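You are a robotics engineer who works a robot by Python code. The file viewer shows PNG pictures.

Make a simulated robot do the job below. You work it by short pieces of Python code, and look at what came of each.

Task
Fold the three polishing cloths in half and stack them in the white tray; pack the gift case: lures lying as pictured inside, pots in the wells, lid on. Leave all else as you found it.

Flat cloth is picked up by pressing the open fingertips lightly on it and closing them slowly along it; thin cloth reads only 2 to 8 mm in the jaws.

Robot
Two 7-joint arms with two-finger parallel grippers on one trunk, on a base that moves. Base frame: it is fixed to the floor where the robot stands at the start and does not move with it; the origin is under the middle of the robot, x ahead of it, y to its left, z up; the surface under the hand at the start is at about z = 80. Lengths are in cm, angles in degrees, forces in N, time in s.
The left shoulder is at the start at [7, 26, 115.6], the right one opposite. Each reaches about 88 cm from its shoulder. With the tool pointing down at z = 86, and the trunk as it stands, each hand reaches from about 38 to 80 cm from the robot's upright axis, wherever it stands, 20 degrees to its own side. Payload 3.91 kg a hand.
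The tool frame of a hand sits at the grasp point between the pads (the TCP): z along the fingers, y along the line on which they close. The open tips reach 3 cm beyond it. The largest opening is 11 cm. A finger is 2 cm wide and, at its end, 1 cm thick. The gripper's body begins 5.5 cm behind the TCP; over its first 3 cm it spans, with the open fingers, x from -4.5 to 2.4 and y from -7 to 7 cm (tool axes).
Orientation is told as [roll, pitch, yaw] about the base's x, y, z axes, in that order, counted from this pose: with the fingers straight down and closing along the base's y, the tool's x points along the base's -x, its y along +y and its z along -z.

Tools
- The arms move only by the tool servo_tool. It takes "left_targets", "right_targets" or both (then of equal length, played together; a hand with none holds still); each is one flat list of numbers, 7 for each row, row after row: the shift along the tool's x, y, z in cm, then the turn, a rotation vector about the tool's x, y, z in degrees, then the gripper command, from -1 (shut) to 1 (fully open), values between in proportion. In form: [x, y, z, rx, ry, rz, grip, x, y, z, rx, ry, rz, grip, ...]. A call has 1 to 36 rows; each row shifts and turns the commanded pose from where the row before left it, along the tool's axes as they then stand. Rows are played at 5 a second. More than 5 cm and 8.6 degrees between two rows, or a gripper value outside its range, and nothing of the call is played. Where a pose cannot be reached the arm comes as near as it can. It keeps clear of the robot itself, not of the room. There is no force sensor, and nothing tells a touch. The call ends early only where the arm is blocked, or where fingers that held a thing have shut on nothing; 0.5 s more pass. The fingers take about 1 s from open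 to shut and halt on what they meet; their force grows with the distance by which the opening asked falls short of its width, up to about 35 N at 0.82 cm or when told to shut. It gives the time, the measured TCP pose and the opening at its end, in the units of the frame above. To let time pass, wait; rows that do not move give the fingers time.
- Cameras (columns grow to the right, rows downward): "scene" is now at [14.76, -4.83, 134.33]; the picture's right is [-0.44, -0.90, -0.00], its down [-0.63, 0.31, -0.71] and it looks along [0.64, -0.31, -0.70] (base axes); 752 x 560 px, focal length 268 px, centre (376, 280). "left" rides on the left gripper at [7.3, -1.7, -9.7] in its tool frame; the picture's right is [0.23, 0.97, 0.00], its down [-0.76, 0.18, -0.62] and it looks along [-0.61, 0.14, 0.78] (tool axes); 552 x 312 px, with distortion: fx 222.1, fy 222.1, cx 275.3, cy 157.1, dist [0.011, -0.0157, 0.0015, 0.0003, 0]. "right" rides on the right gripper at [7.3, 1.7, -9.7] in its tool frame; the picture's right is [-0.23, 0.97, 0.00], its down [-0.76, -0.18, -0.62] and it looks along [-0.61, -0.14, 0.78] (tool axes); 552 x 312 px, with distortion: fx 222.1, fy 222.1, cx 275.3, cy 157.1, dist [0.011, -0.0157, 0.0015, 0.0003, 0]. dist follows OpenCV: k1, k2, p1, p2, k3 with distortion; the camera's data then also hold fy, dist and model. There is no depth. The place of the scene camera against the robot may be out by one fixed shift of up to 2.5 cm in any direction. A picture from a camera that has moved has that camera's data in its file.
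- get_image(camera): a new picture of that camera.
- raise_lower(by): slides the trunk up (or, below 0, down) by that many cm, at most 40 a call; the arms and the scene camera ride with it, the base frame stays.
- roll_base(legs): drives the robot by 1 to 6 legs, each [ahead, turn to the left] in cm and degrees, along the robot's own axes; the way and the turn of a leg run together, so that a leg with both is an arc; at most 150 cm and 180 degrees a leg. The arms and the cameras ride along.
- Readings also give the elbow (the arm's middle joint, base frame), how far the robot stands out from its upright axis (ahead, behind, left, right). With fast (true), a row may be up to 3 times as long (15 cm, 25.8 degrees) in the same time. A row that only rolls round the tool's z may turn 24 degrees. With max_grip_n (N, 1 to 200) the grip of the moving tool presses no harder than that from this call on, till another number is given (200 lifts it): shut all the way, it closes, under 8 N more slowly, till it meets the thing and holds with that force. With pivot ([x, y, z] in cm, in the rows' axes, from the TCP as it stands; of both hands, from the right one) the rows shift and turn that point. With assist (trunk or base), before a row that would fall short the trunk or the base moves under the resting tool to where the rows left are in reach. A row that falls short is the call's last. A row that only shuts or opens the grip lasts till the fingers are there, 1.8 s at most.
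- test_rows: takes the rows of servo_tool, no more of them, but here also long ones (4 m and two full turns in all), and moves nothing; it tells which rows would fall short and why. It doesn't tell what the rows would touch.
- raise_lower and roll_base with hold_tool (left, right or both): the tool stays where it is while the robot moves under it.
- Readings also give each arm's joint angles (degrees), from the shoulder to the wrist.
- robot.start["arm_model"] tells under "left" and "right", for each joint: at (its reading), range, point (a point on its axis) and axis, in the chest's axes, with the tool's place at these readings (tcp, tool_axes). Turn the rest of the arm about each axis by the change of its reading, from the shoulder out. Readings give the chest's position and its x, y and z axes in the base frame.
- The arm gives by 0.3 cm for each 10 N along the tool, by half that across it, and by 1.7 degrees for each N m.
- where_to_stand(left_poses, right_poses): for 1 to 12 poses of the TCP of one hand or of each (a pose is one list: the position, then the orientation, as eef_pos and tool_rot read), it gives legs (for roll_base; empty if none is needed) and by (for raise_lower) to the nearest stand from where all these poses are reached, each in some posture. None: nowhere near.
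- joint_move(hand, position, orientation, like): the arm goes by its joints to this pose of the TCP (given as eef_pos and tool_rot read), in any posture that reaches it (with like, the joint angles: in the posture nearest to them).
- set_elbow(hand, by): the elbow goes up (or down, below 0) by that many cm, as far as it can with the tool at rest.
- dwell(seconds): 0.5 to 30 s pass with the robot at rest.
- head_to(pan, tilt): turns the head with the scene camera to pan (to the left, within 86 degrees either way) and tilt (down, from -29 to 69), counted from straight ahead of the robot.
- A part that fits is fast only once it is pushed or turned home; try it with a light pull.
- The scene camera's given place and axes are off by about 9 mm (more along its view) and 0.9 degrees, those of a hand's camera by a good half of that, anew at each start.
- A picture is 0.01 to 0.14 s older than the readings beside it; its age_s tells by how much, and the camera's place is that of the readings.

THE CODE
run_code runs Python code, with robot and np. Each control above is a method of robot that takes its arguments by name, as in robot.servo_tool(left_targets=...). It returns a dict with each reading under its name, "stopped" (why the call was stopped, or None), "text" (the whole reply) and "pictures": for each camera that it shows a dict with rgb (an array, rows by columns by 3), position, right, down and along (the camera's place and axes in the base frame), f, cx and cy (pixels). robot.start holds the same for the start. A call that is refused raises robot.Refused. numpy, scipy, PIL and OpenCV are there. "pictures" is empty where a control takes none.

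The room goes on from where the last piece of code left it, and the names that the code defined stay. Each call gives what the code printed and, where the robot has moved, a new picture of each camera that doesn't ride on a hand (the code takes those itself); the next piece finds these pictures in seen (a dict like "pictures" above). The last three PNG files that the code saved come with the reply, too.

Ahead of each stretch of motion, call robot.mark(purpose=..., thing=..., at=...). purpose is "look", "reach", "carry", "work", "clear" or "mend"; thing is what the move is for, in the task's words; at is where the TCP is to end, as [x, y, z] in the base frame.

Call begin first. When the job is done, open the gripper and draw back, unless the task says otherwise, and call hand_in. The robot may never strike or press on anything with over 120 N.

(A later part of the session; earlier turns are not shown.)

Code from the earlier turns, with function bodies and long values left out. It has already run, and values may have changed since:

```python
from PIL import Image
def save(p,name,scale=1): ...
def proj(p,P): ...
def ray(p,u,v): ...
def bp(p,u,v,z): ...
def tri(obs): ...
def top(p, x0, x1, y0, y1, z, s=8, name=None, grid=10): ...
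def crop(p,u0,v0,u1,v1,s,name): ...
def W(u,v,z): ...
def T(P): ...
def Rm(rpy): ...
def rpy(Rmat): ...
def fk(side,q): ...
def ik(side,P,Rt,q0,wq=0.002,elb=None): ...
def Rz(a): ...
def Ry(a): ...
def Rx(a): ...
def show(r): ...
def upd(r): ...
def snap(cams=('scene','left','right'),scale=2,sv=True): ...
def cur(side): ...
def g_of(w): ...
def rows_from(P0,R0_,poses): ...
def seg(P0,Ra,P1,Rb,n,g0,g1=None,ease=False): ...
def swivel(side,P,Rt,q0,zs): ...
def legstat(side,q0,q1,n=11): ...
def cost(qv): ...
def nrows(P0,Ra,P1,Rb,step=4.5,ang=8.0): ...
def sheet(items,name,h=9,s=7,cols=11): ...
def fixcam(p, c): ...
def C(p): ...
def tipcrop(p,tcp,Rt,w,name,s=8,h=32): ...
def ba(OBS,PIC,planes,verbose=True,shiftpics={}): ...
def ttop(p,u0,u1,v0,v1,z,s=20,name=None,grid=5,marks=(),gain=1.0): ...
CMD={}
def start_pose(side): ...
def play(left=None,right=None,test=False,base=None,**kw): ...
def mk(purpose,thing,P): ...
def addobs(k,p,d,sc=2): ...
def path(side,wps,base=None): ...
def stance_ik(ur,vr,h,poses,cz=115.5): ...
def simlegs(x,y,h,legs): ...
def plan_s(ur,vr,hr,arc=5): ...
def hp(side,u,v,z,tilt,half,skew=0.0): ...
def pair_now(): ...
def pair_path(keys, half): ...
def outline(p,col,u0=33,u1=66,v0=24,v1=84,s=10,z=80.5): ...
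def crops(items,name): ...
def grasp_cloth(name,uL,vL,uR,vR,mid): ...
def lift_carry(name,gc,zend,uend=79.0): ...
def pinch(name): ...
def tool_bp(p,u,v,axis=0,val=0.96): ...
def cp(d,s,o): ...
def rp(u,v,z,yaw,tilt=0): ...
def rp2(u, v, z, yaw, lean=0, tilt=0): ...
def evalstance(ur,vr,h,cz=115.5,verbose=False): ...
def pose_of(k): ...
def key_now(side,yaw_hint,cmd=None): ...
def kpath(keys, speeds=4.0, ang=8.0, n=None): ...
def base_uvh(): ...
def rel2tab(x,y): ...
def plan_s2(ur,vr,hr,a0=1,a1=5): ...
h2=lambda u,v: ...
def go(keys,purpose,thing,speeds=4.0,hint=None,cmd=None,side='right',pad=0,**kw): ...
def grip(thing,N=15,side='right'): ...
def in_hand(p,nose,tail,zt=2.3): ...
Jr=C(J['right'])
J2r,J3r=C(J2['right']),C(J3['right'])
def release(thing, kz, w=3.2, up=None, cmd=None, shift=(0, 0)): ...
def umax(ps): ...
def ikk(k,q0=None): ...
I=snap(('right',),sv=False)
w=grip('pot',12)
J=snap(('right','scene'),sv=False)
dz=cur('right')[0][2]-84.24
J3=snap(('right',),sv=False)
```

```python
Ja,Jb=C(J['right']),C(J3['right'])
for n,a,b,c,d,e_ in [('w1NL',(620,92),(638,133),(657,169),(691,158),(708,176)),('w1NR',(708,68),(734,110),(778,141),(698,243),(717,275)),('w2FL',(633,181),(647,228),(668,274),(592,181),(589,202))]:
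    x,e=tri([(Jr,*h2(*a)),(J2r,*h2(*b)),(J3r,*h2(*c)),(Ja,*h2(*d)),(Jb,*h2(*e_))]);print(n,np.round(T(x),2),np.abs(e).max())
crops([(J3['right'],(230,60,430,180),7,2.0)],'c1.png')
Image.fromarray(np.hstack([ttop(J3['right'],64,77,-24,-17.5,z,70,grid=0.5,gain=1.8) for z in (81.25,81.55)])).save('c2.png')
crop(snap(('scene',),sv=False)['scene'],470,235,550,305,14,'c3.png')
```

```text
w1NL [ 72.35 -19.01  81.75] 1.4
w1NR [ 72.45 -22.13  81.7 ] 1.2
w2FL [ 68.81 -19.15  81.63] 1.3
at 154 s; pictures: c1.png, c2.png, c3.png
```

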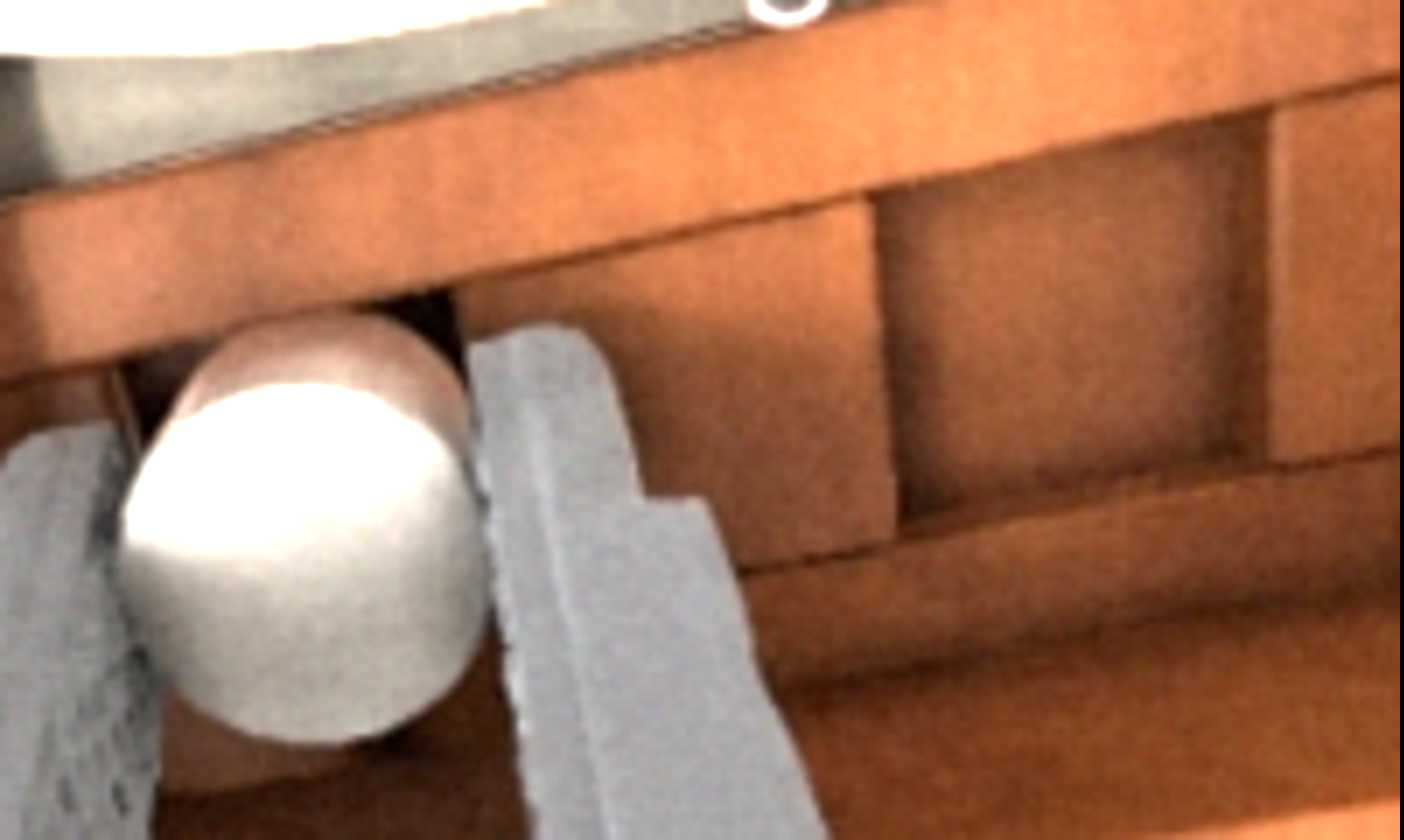

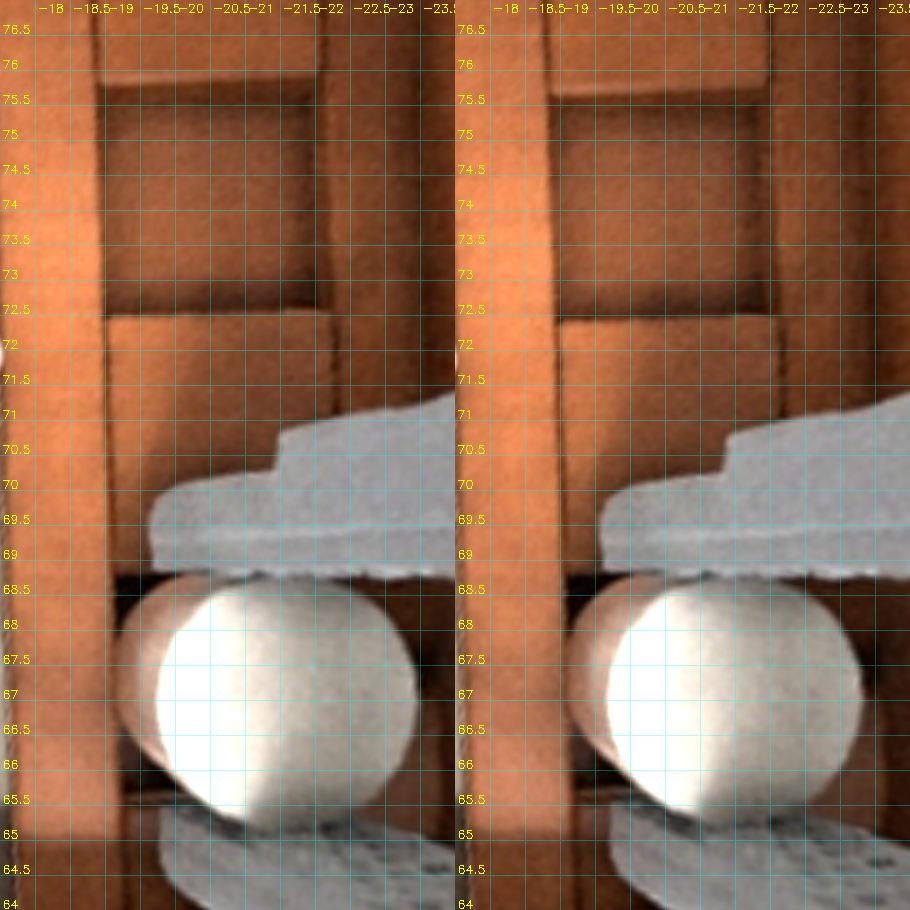

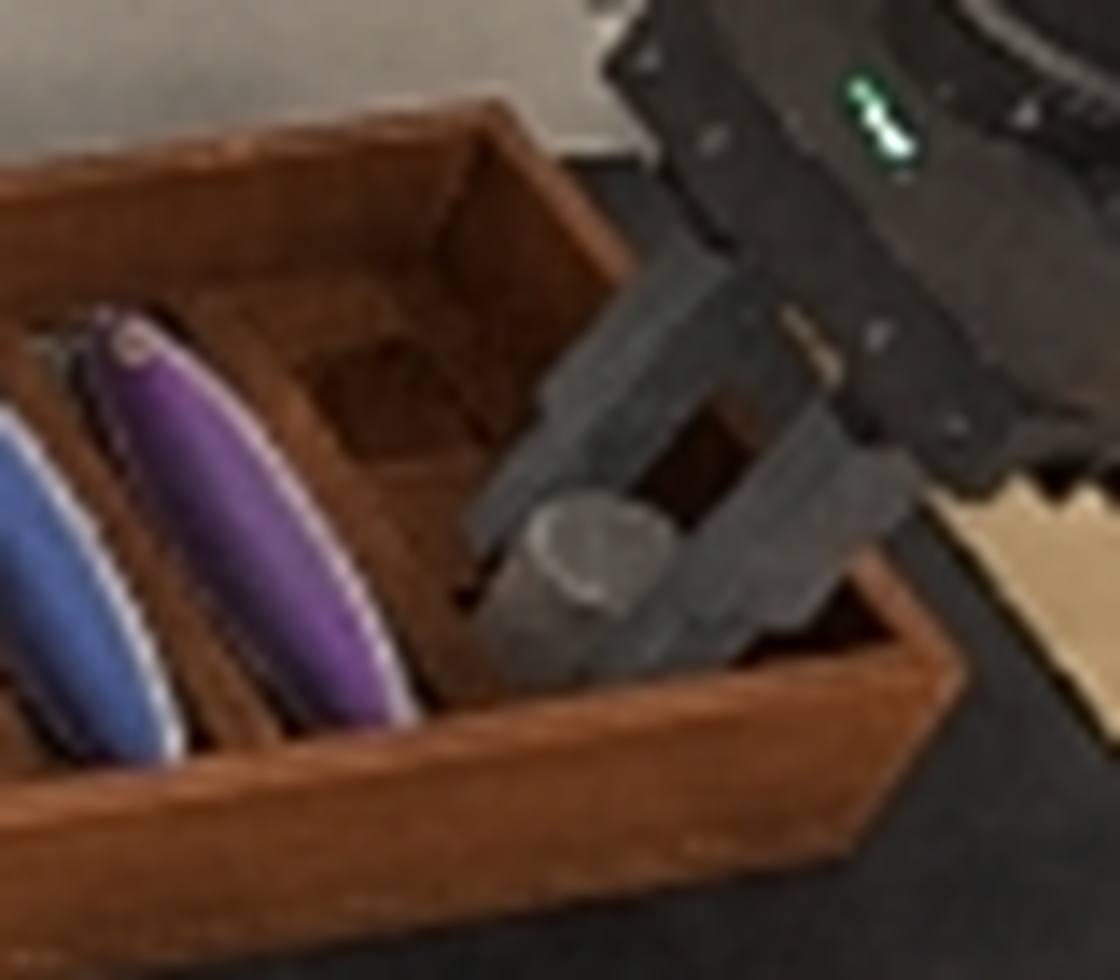

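```python
P,Rr=pose_of([67.3,-21.1,85.2,271.7,0,15]);g=g_of(3.9)
mk('clear','pot',P)
play(right=[(P,Rr,-1),(P,Rr,g),(P,Rr,g)],base={'right':CMD['right']})
J4=snap(('right',),sv=False)
crops([(J3['right'],(235,85,320,180),8,1.5),(J4['right'],(235,85,320,180),8,1.5)],'c1.png')
```

```text
right at [ 67.38 -21.05  85.2 ] err [0.08 0.05 0.  ] roterr [-0.6 -0.2  0.5] w 3.92 q [108.1, 72.2, -126.6, 85.6, -64.4, 19.8, -155.1]
t 154.6 stopped: None
["right joints allow a turn about the tool's z of: [330.0, -20.0]"]
at 155 s; pictures: scene, c1.png
```

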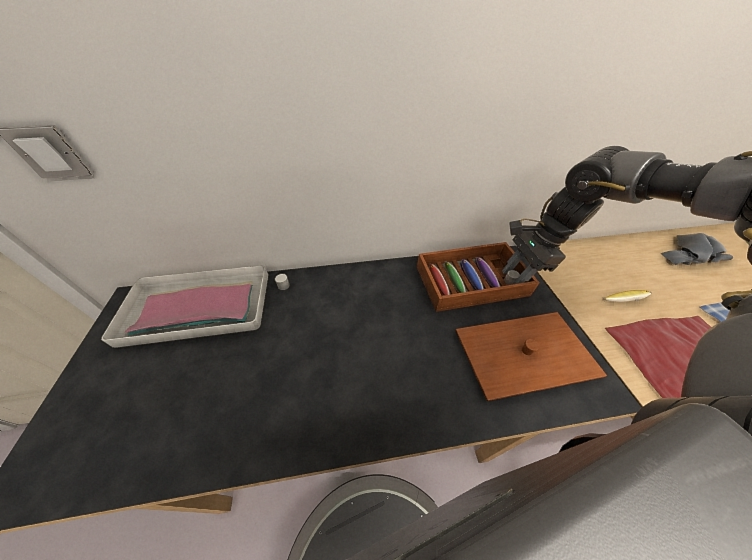

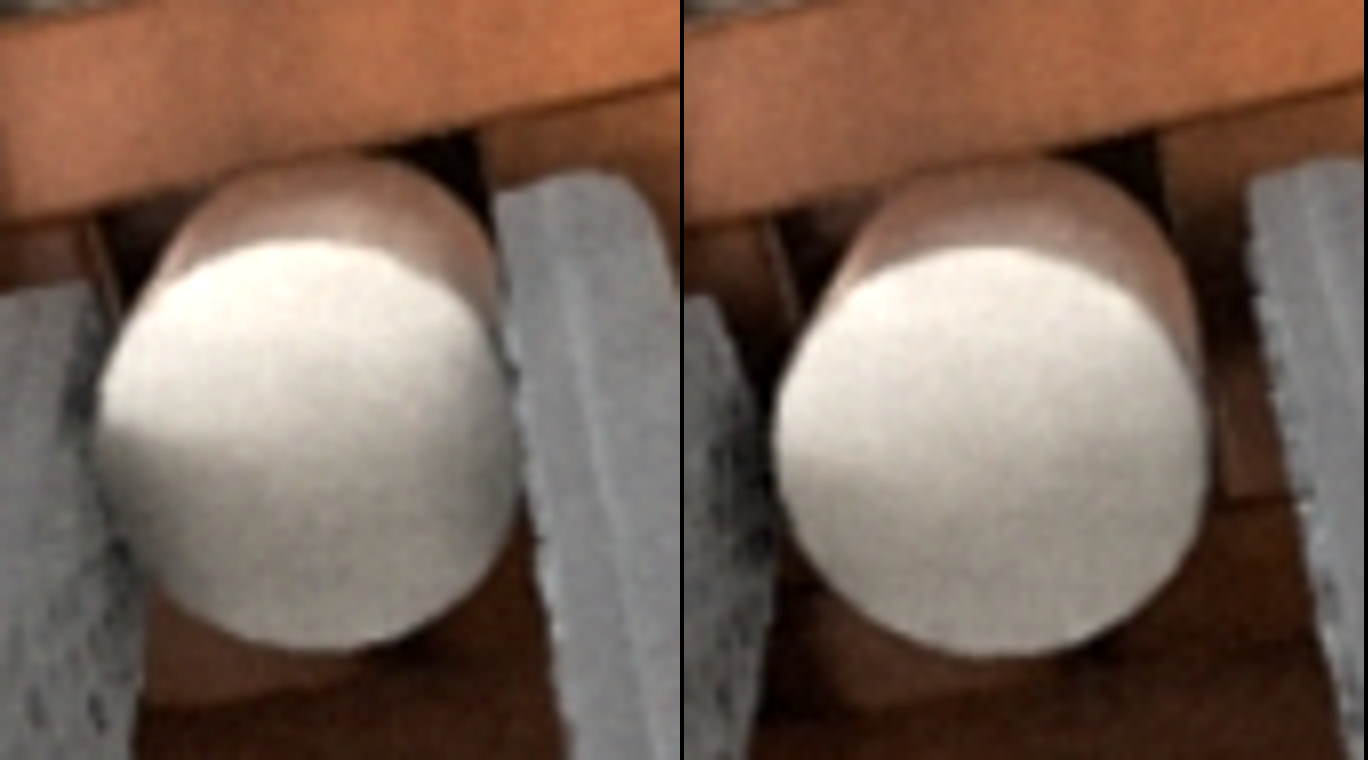

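```python
keys=[[67.35,-21.4,88.6,271.7,0,15,3.9],[68,-14,92,271.7,1,15,4.2],[73,22,92,271,4,17,4.6],[75.6,37.2,89.3,270,5,18,4.6]]
print(umax(kpath([key_now('right',270)]+keys+[[76.2,38.5,84.3,270,5,18,4.6]])))
go(keys,'reach','pot',[1.6,3.5,4.6,4],pad=1)
K=snap(('right','scene'),sv=False);save(K['right'],'right.png',2);crop(K['scene'],410,230,550,320,8,'c2.png')
ttop(K['right'],71,84,33,46,83.05,60,'c1.png',grid=1,gain=1.0);
```

```text
81.6
every row is in reach
right at [75.77 37.07 89.54] err [ 0.17 -0.13  0.24] roterr [ 0.5  0.  -0.3] w 4.51 q [96.9, 2.8, -110.1, 60.4, -56.2, 16.2, -104.0]
t 158.7 stopped: None
["right joints allow a turn about the tool's z of: [300.0, -90.0]"]
at 159 s; pictures: scene, right.png, c2.png, c1.png
```

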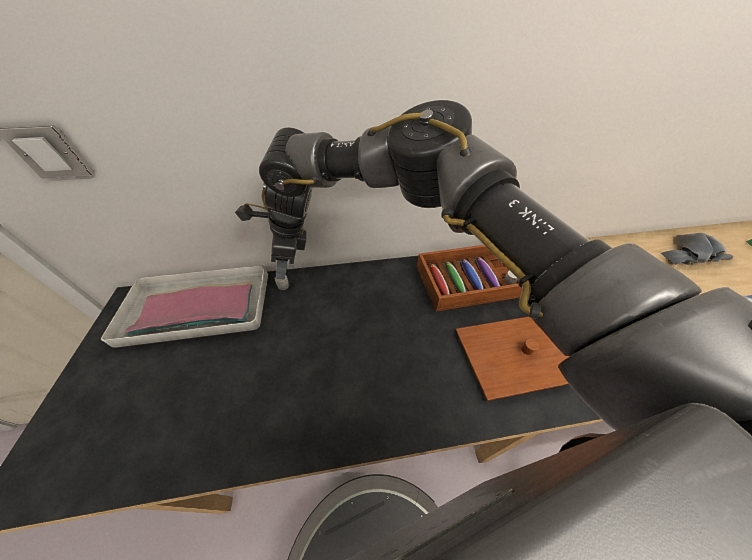

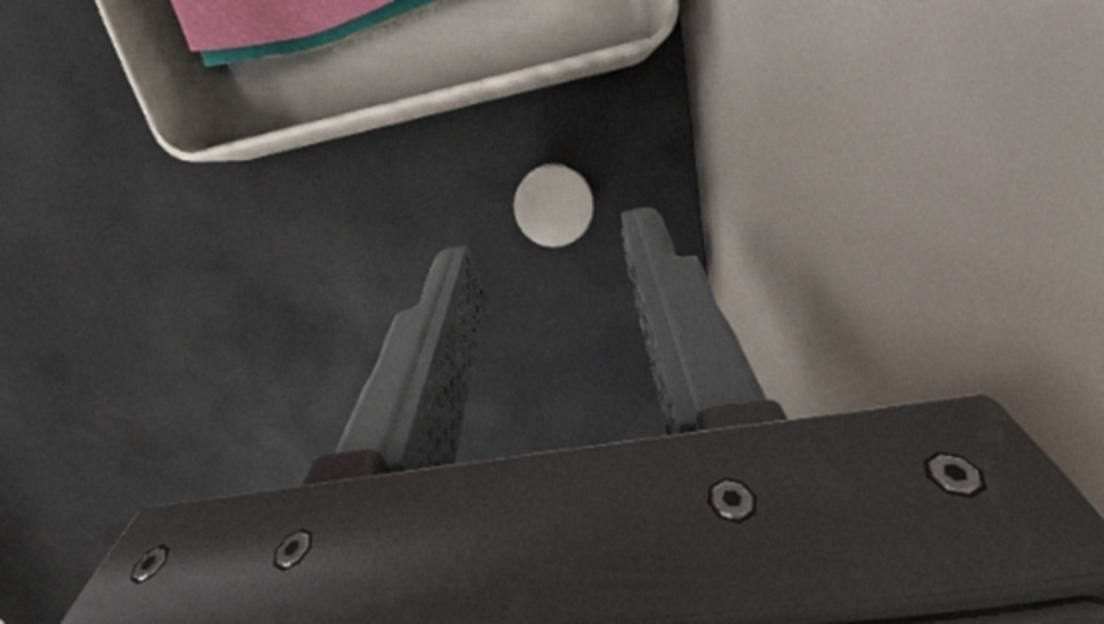

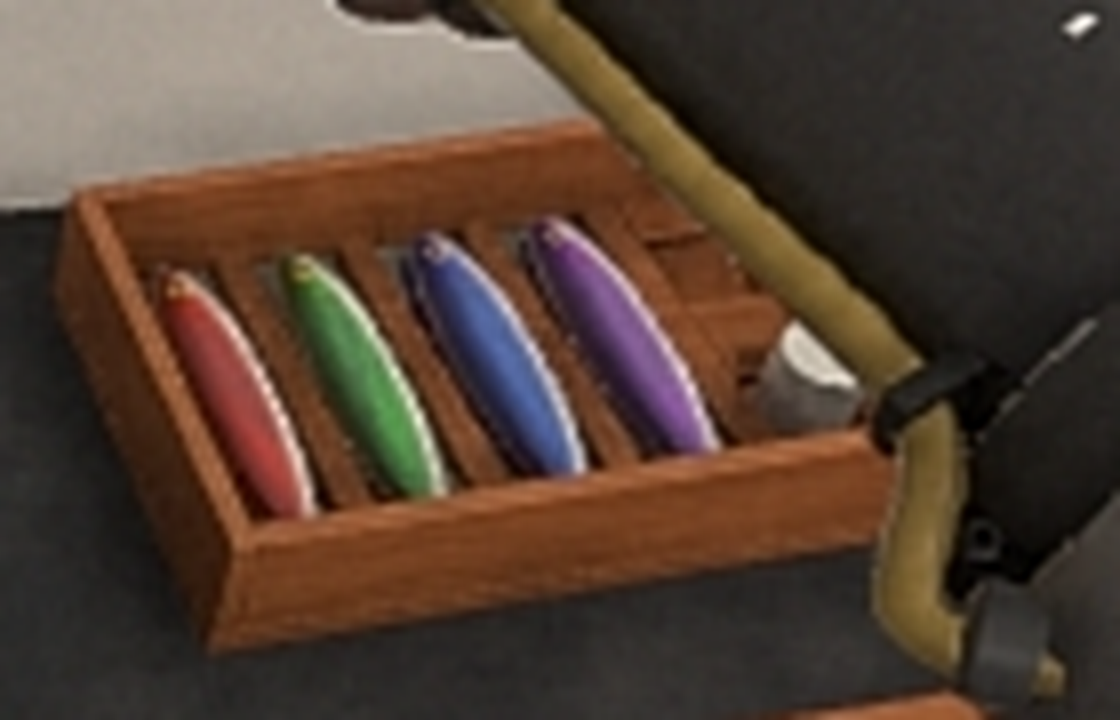

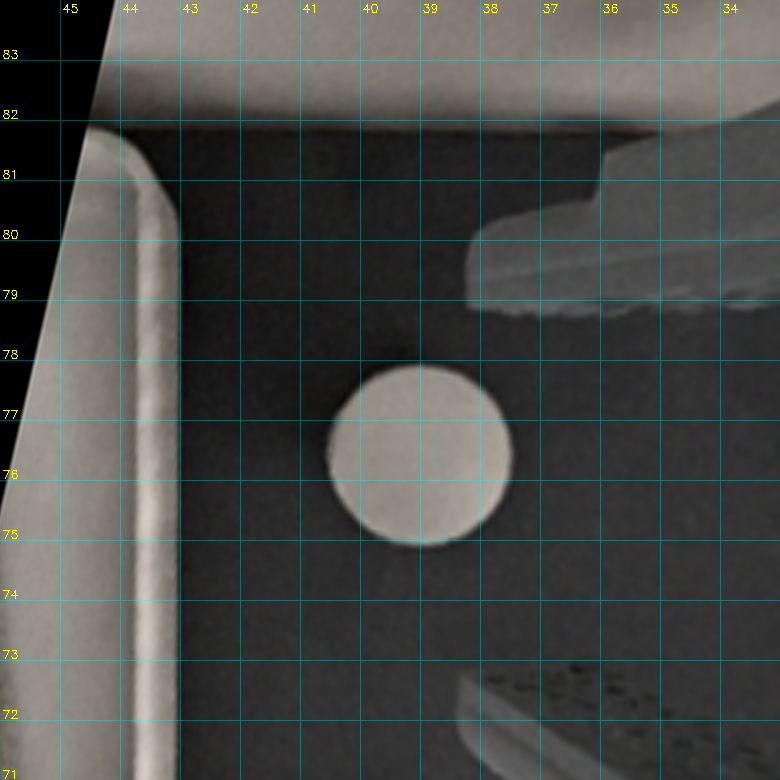

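```python
go([[76.15,37.9,86,270,4,18,4.6],[76.28,38.42,84.25,270,4,18,4.6]],'reach','pot',[2,1.0])
I=snap(('right',),sv=False);save(I['right'],'c1.png',2)
w=grip('pot',12);zg=cur('right')[0][2];vg=T(cur('right')[0])[1]
if 2.5<w<3.2:
    go([[75.8,37.8,87.5,270,4,18,0],[74,28,91,270.5,3,18,0],[73.5,-10,91.5,271.5,0,18,0],[74.1,-21.05,88.3,271.7,0,18,0]],'carry','pot',[1.8,3.5,4.6,3],pad=1)
J=snap(('right','scene'),sv=False);save(J['right'],'right.png',2)
dz=cur('right')[0][2]-zg
Image.fromarray(np.hstack([ttop(J['right'],71,77.5,-24,-17.5,z,75,grid=0.5,gain=1.3) for z in (83.05+dz,80.27+dz,81.7)])).save('c2.png')
```

```text
every row is in reach
right at [76.31 38.49 84.2 ] err [ 0.03  0.07 -0.05] roterr [-0.2 -0.1 -0.1] w 4.51 q [91.4, -2.1, -113.8, 50.4, -53.0, 18.2, -107.2]
t 160.1 stopped: None
["right joints allow a turn about the tool's z of: [360.0, -90.0]"]
width 2.97 None [76.3  38.48 84.26]
every row is in reach
right at [ 74.03 -21.05  88.22] err [-0.07  0.   -0.08] roterr [ 0.   0.1 -0. ] w 2.97 q [107.0, 60.7, -129.0, 65.1, -65.2, 34.6, -161.7]
t 166.0 stopped: None
["right joints allow a turn about the tool's z of: [340.0, -20.0]"]
at 166 s; pictures: scene, c1.png, right.png, c2.png
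```

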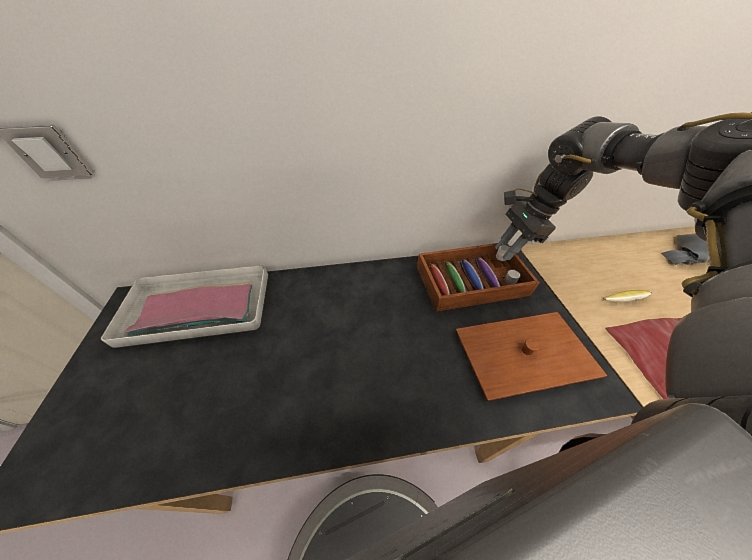

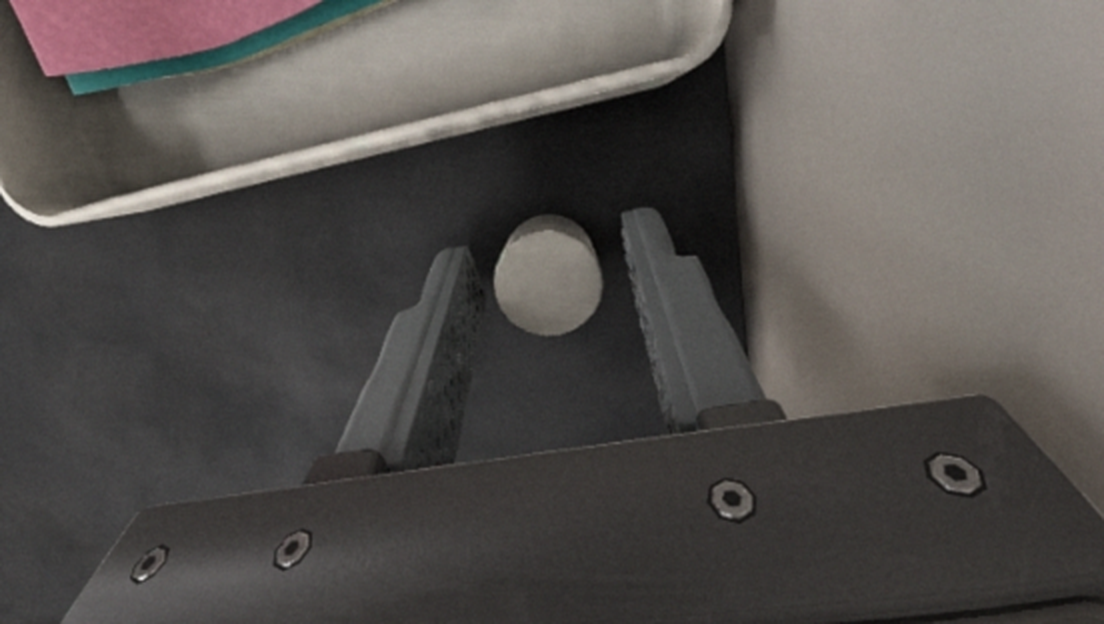

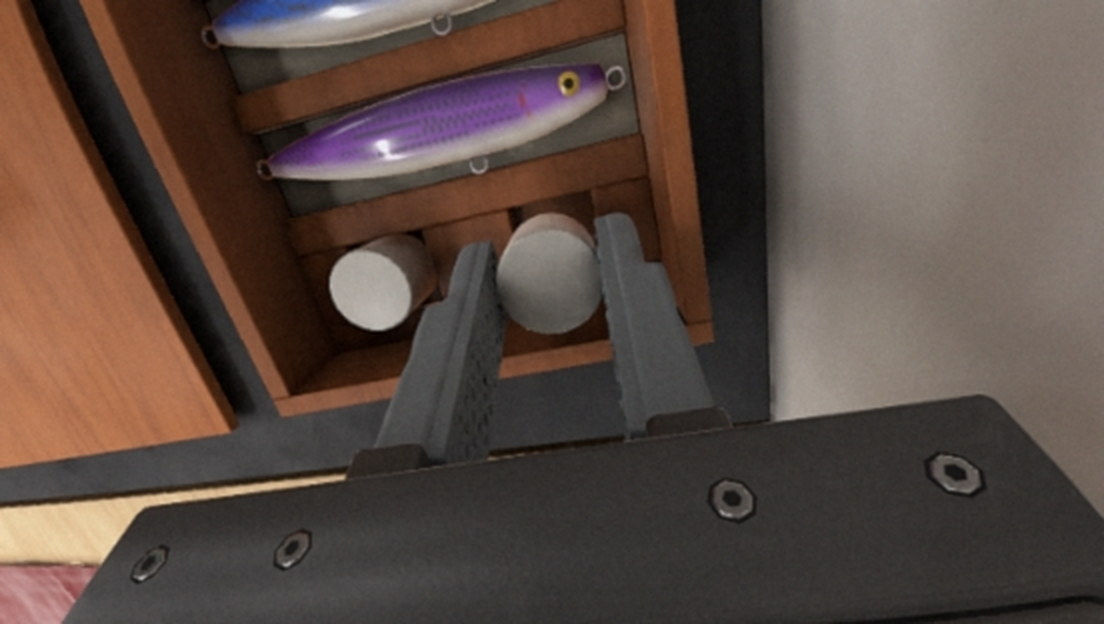

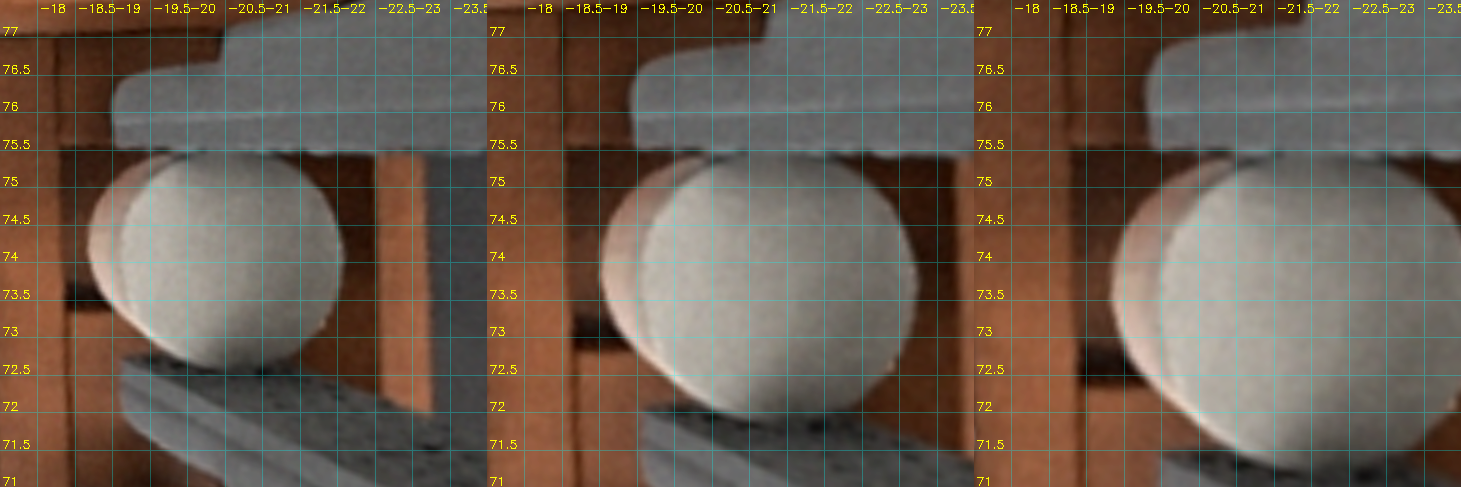

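```python
go([[74.05,-20.98,86.3,271.7,0,18,0],[74.05,-20.98,85.0,271.7,0,18,0]],'carry','pot',[0.8,0.4],pad=1)
J3=snap(('right',),sv=False);save(J3['right'],'right.png',2)
```

```text
every row is in reach
right at [ 74.06 -20.93  85.2 ] err [0.01 0.05 0.2 ] roterr [-0.1 -0.  -0. ] w 2.91 q [102.3, 60.6, -128.0, 64.5, -60.9, 33.8, -160.8]
t 167.8 stopped: None
["right joints allow a turn about the tool's z of: [340.0, -20.0]"]
at 168 s; pictures: scene, right.png
```

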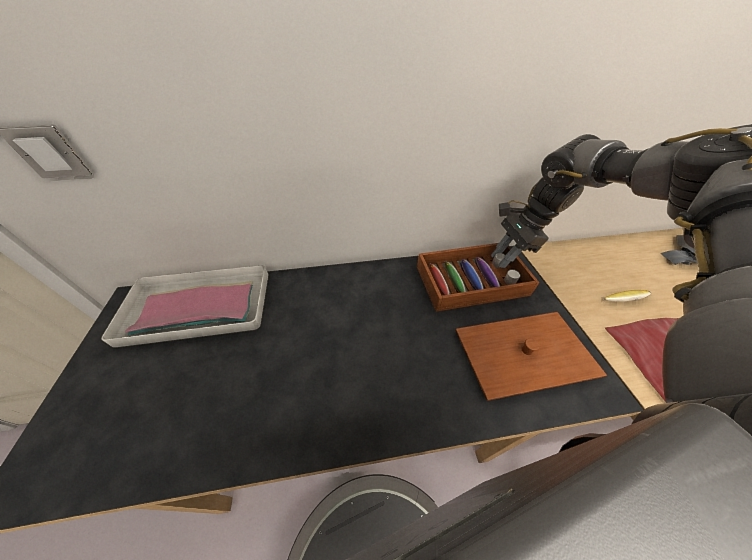

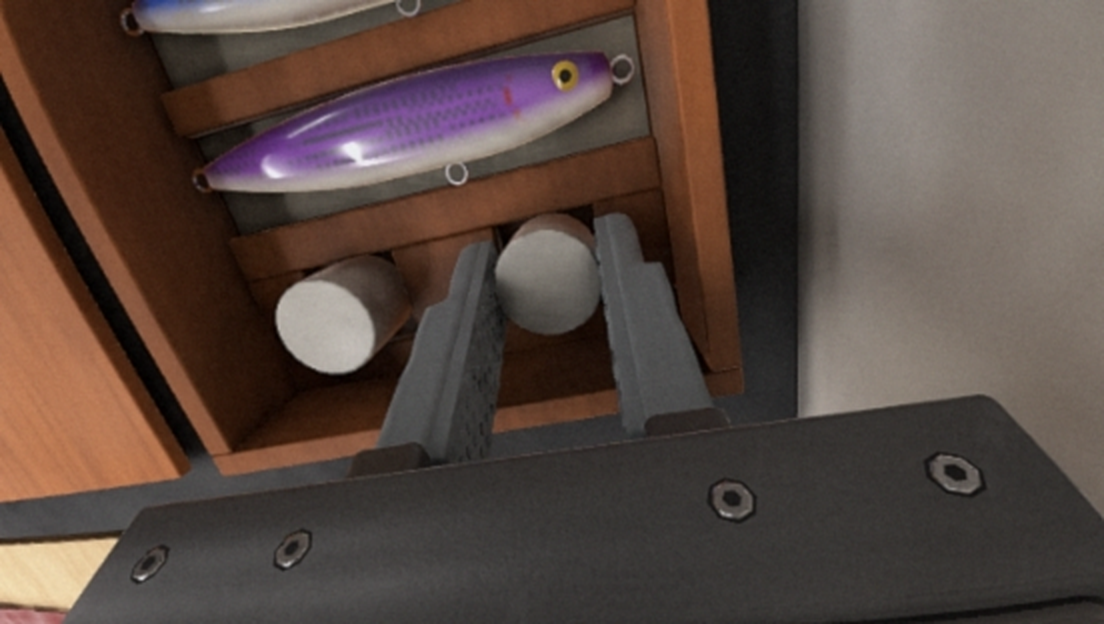

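```python
ps=kpath([[74.05,-21,85.2,271.7,0,18,3.9],[74.0,-21.3,88.8,271.7,0,18,3.9],[68,-18.5,93,245,0,10,4.2],[57,-15.5,92,200,0,3,4.5],[49.5,-14.2,89,181.5,0,0,4.5],[48.1,-14.2,84.6,181.5,0,0,4.5]],[1.5,3.5,3.5,3,1.2])
play(right=ps,test=True,base={'right':CMD['right']})
release('pot',[74.05,-20.96,85.2,271.7,0,18,0],w=3.9,up=[[74.0,-21.3,88.8,271.7,0,18,3.9],[68,-18.5,93,245,0,10,4.2],[57,-15.5,92,200,0,3,4.5],[50.5,-14.2,90,181.5,0,0,4.5]],cmd=CMD['right'])
K=snap(('right','scene'),sv=False);save(K['right'],'right.png',2);crop(K['scene'],410,230,550,320,8,'c2.png')
ttop(K['right'],37,60,-30,2,81.2,36,'c1.png',grid=1,gain=1.0);
```

```text
every row is in reach
every row is in reach
right at [ 50.55 -14.19  90.  ] err [0.05 0.01 0.  ] roterr [-0.2 -0.3 -0.1] w 4.51 q [129.4, 81.2, -132.1, 138.8, -83.8, 1.1, -23.1]
t 172.3 stopped: None
["right joints allow a turn about the tool's z of: [190.0, -140.0]"]
at 172 s; pictures: scene, right.png, c2.png, c1.png
```

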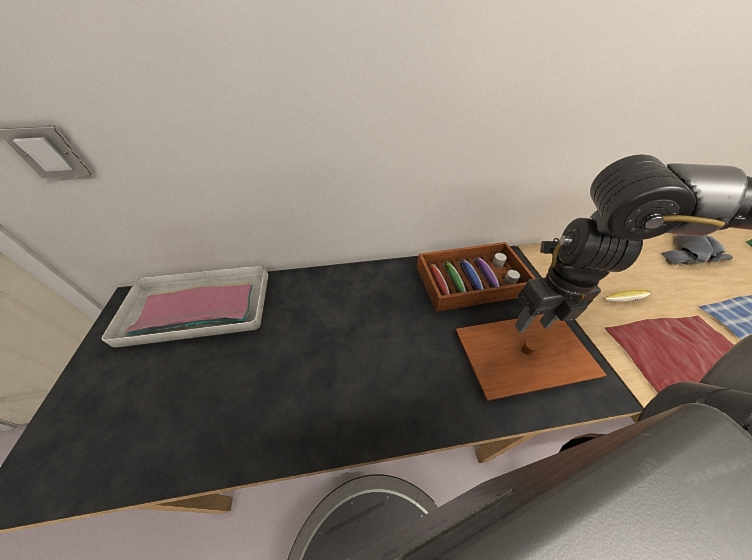

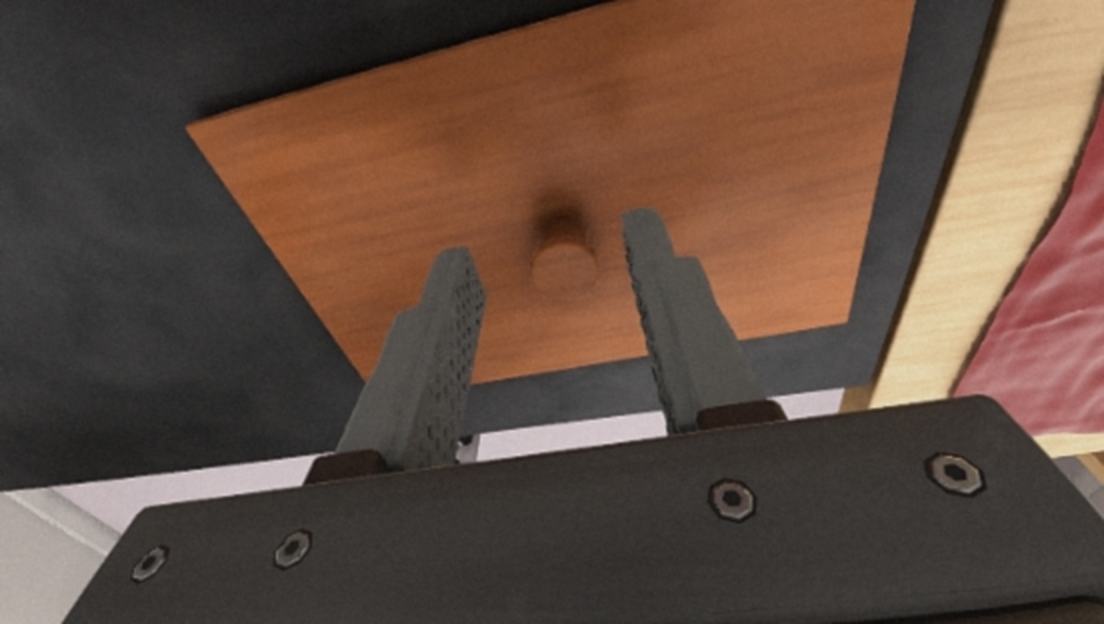

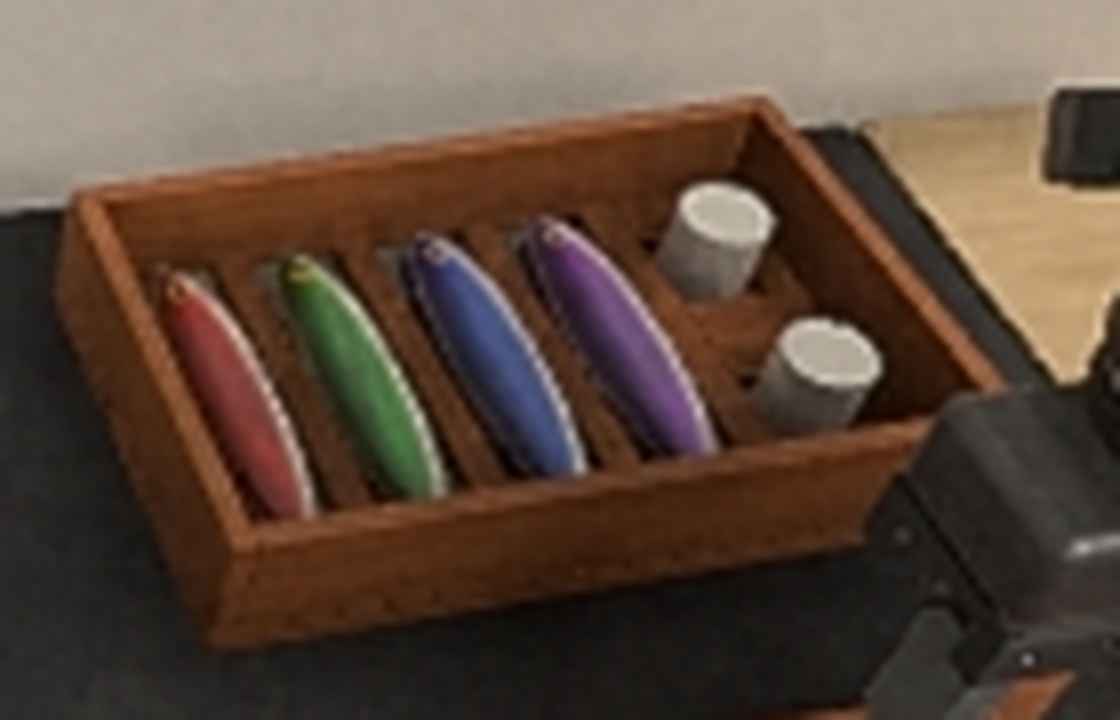

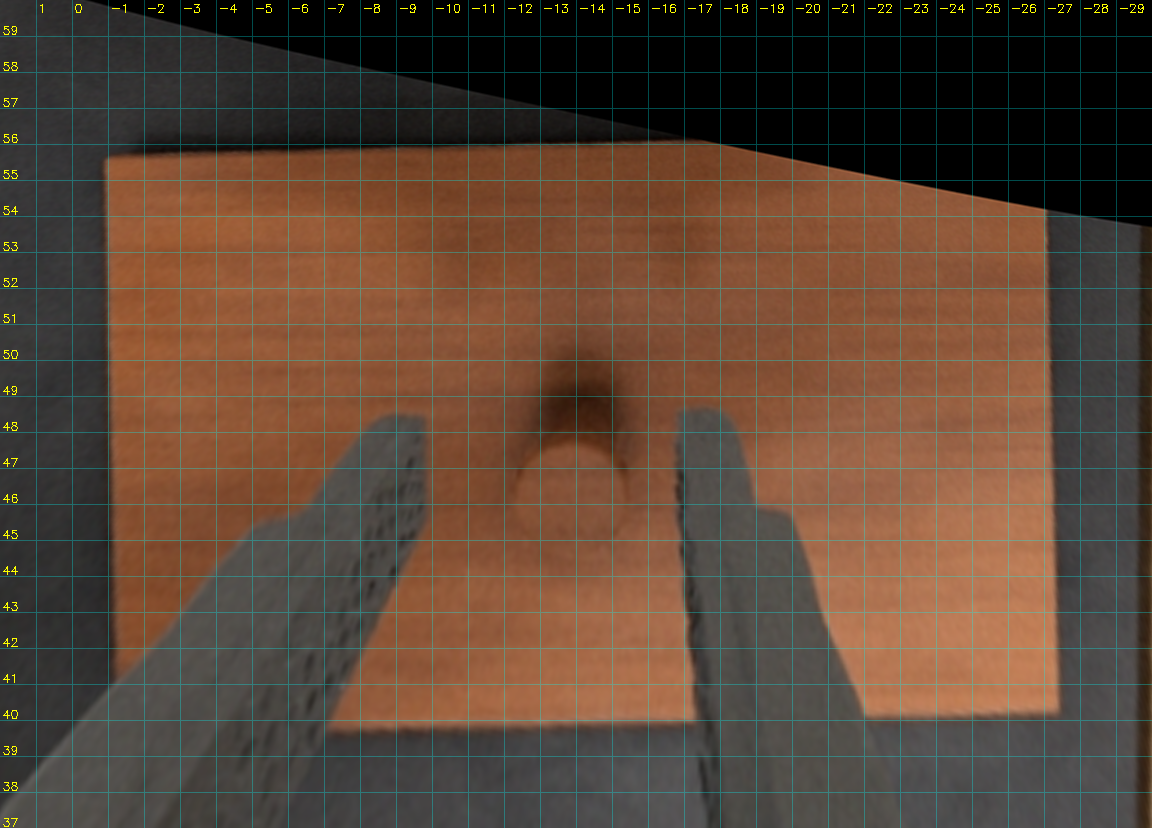

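```python
k0=key_now('right',180)
play(right=kpath([k0,[48.3,-14.2,87,181.5,0,0,4.5],[48.0,-14.2,84.7,181.5,0,0,4.5],[48.3,-14.2,87.5,181.5,0,0,4.5],[52,-13.8,91.7,181.5,0,0,4.5],[70.2,-11.4,91.5,181.8,0,0,4.5]],[2,1.1,1.5,2.5,3]),test=True)
go([[48.3,-14.2,87,181.5,0,0,4.5],[48.0,-14.2,84.7,181.5,0,0,4.5]],'reach','lid',[2,1.1])
I=snap(('right',),sv=False);save(I['right'],'c1.png',2)
w=grip('lid',30)
I2=snap(('right',),sv=False);save(I2['right'],'right.png',2)
Image.fromarray(np.hstack([ttop(p['right'],37,60,-30,2,81.3,22,grid=1) for p in (I,I2)])).save('c2.png')
```

```text
every row is in reach
every row is in reach
right at [ 47.91 -14.16  84.64] err [-0.09  0.04 -0.06] roterr [-0.1 -0.1 -0. ] w 4.51 q [119.4, 82.7, -135.7, 139.9, -76.5, -10.2, -24.2]
t 173.6 stopped: None
["right joints allow a turn about the tool's z of: [190.0, -140.0]"]
width 2.69 None [ 47.98 -14.21  84.64]
at 175 s; pictures: scene, c1.png, right.png, c2.png
```

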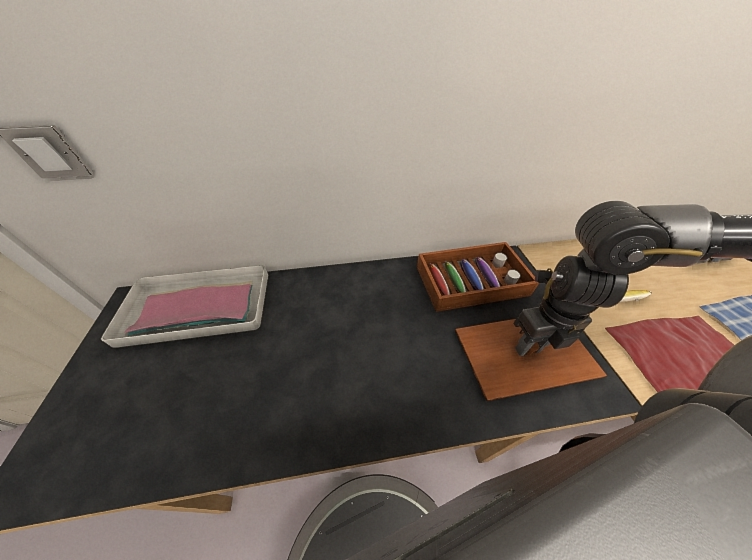

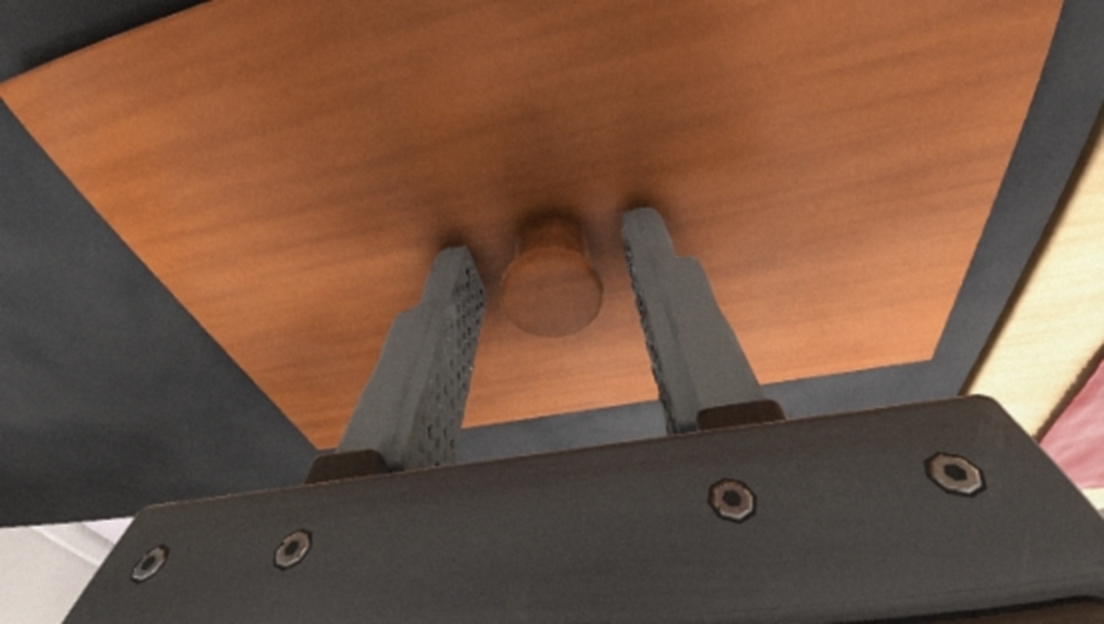

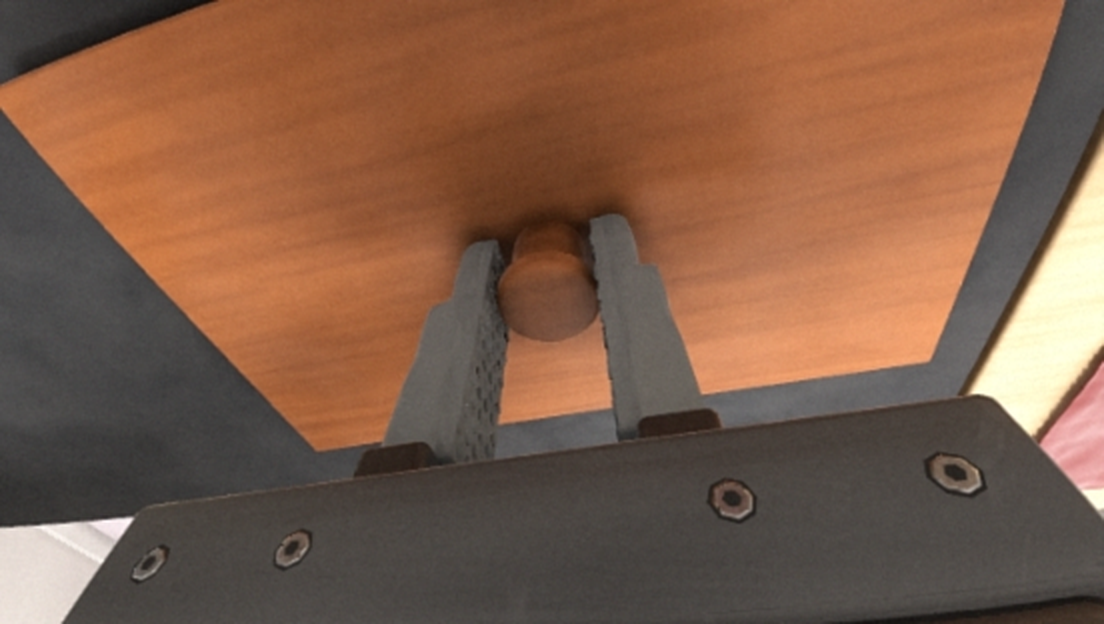

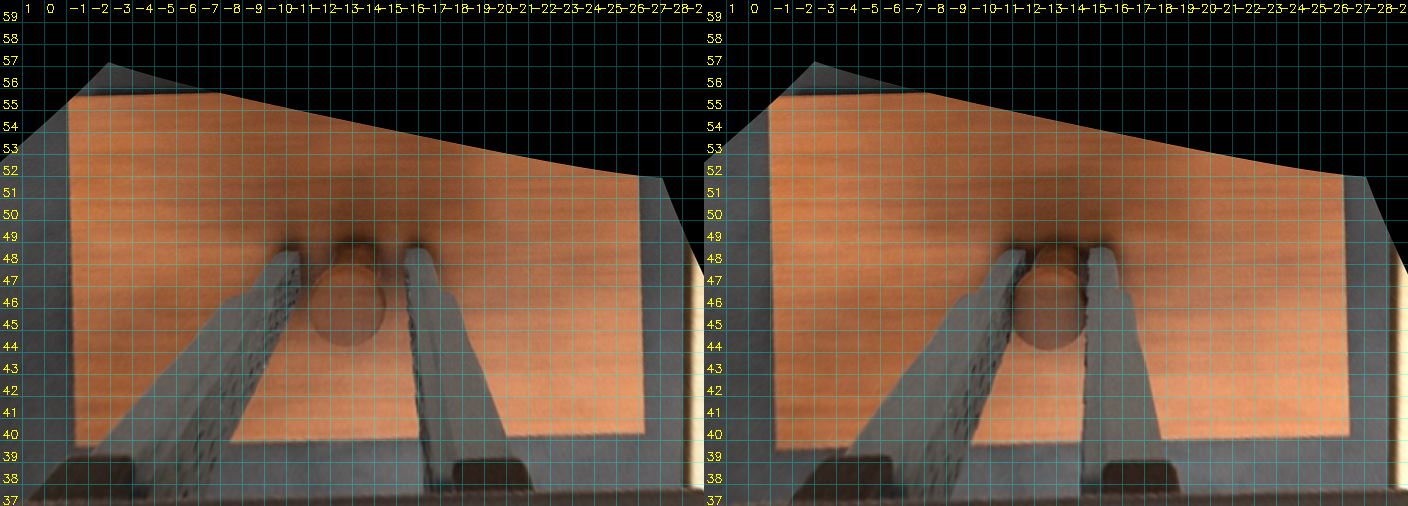

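```python
ub=in_lid=None
go([[48.2,-14.2,87.5,181.5,0,0,0],[51.5,-13.8,91.6,181.5,0,0,0],[66,-11.8,91.8,181.8,0,0,0],[70.2,-11.35,90.3,181.85,0,0,0]],'carry','lid',[1.3,2.2,3,1.5],pad=1)
J=snap(('right','scene'),sv=False);save(J['right'],'right.png',2);crop(J['scene'],405,220,555,320,8,'c2.png')
dz=cur('right')[0][2]-84.64
Image.fromarray(np.hstack([ttop(J['right'],59,81,-27,5,z,22,grid=1) for z in (81.3+dz,85.1)])).save('c1.png')
```

```text
every row is in reach
right at [ 70.24 -11.27  90.39] err [0.04 0.08 0.09] roterr [ 0.2 -0.4  0.3] w 2.69 q [116.5, 55.2, -131.5, 96.3, -68.9, 12.5, -41.3]
t 178.1 stopped: None
["right joints allow a turn about the tool's z of: [210.0, -130.0]"]
at 178 s; pictures: scene, right.png, c2.png, c1.png
```

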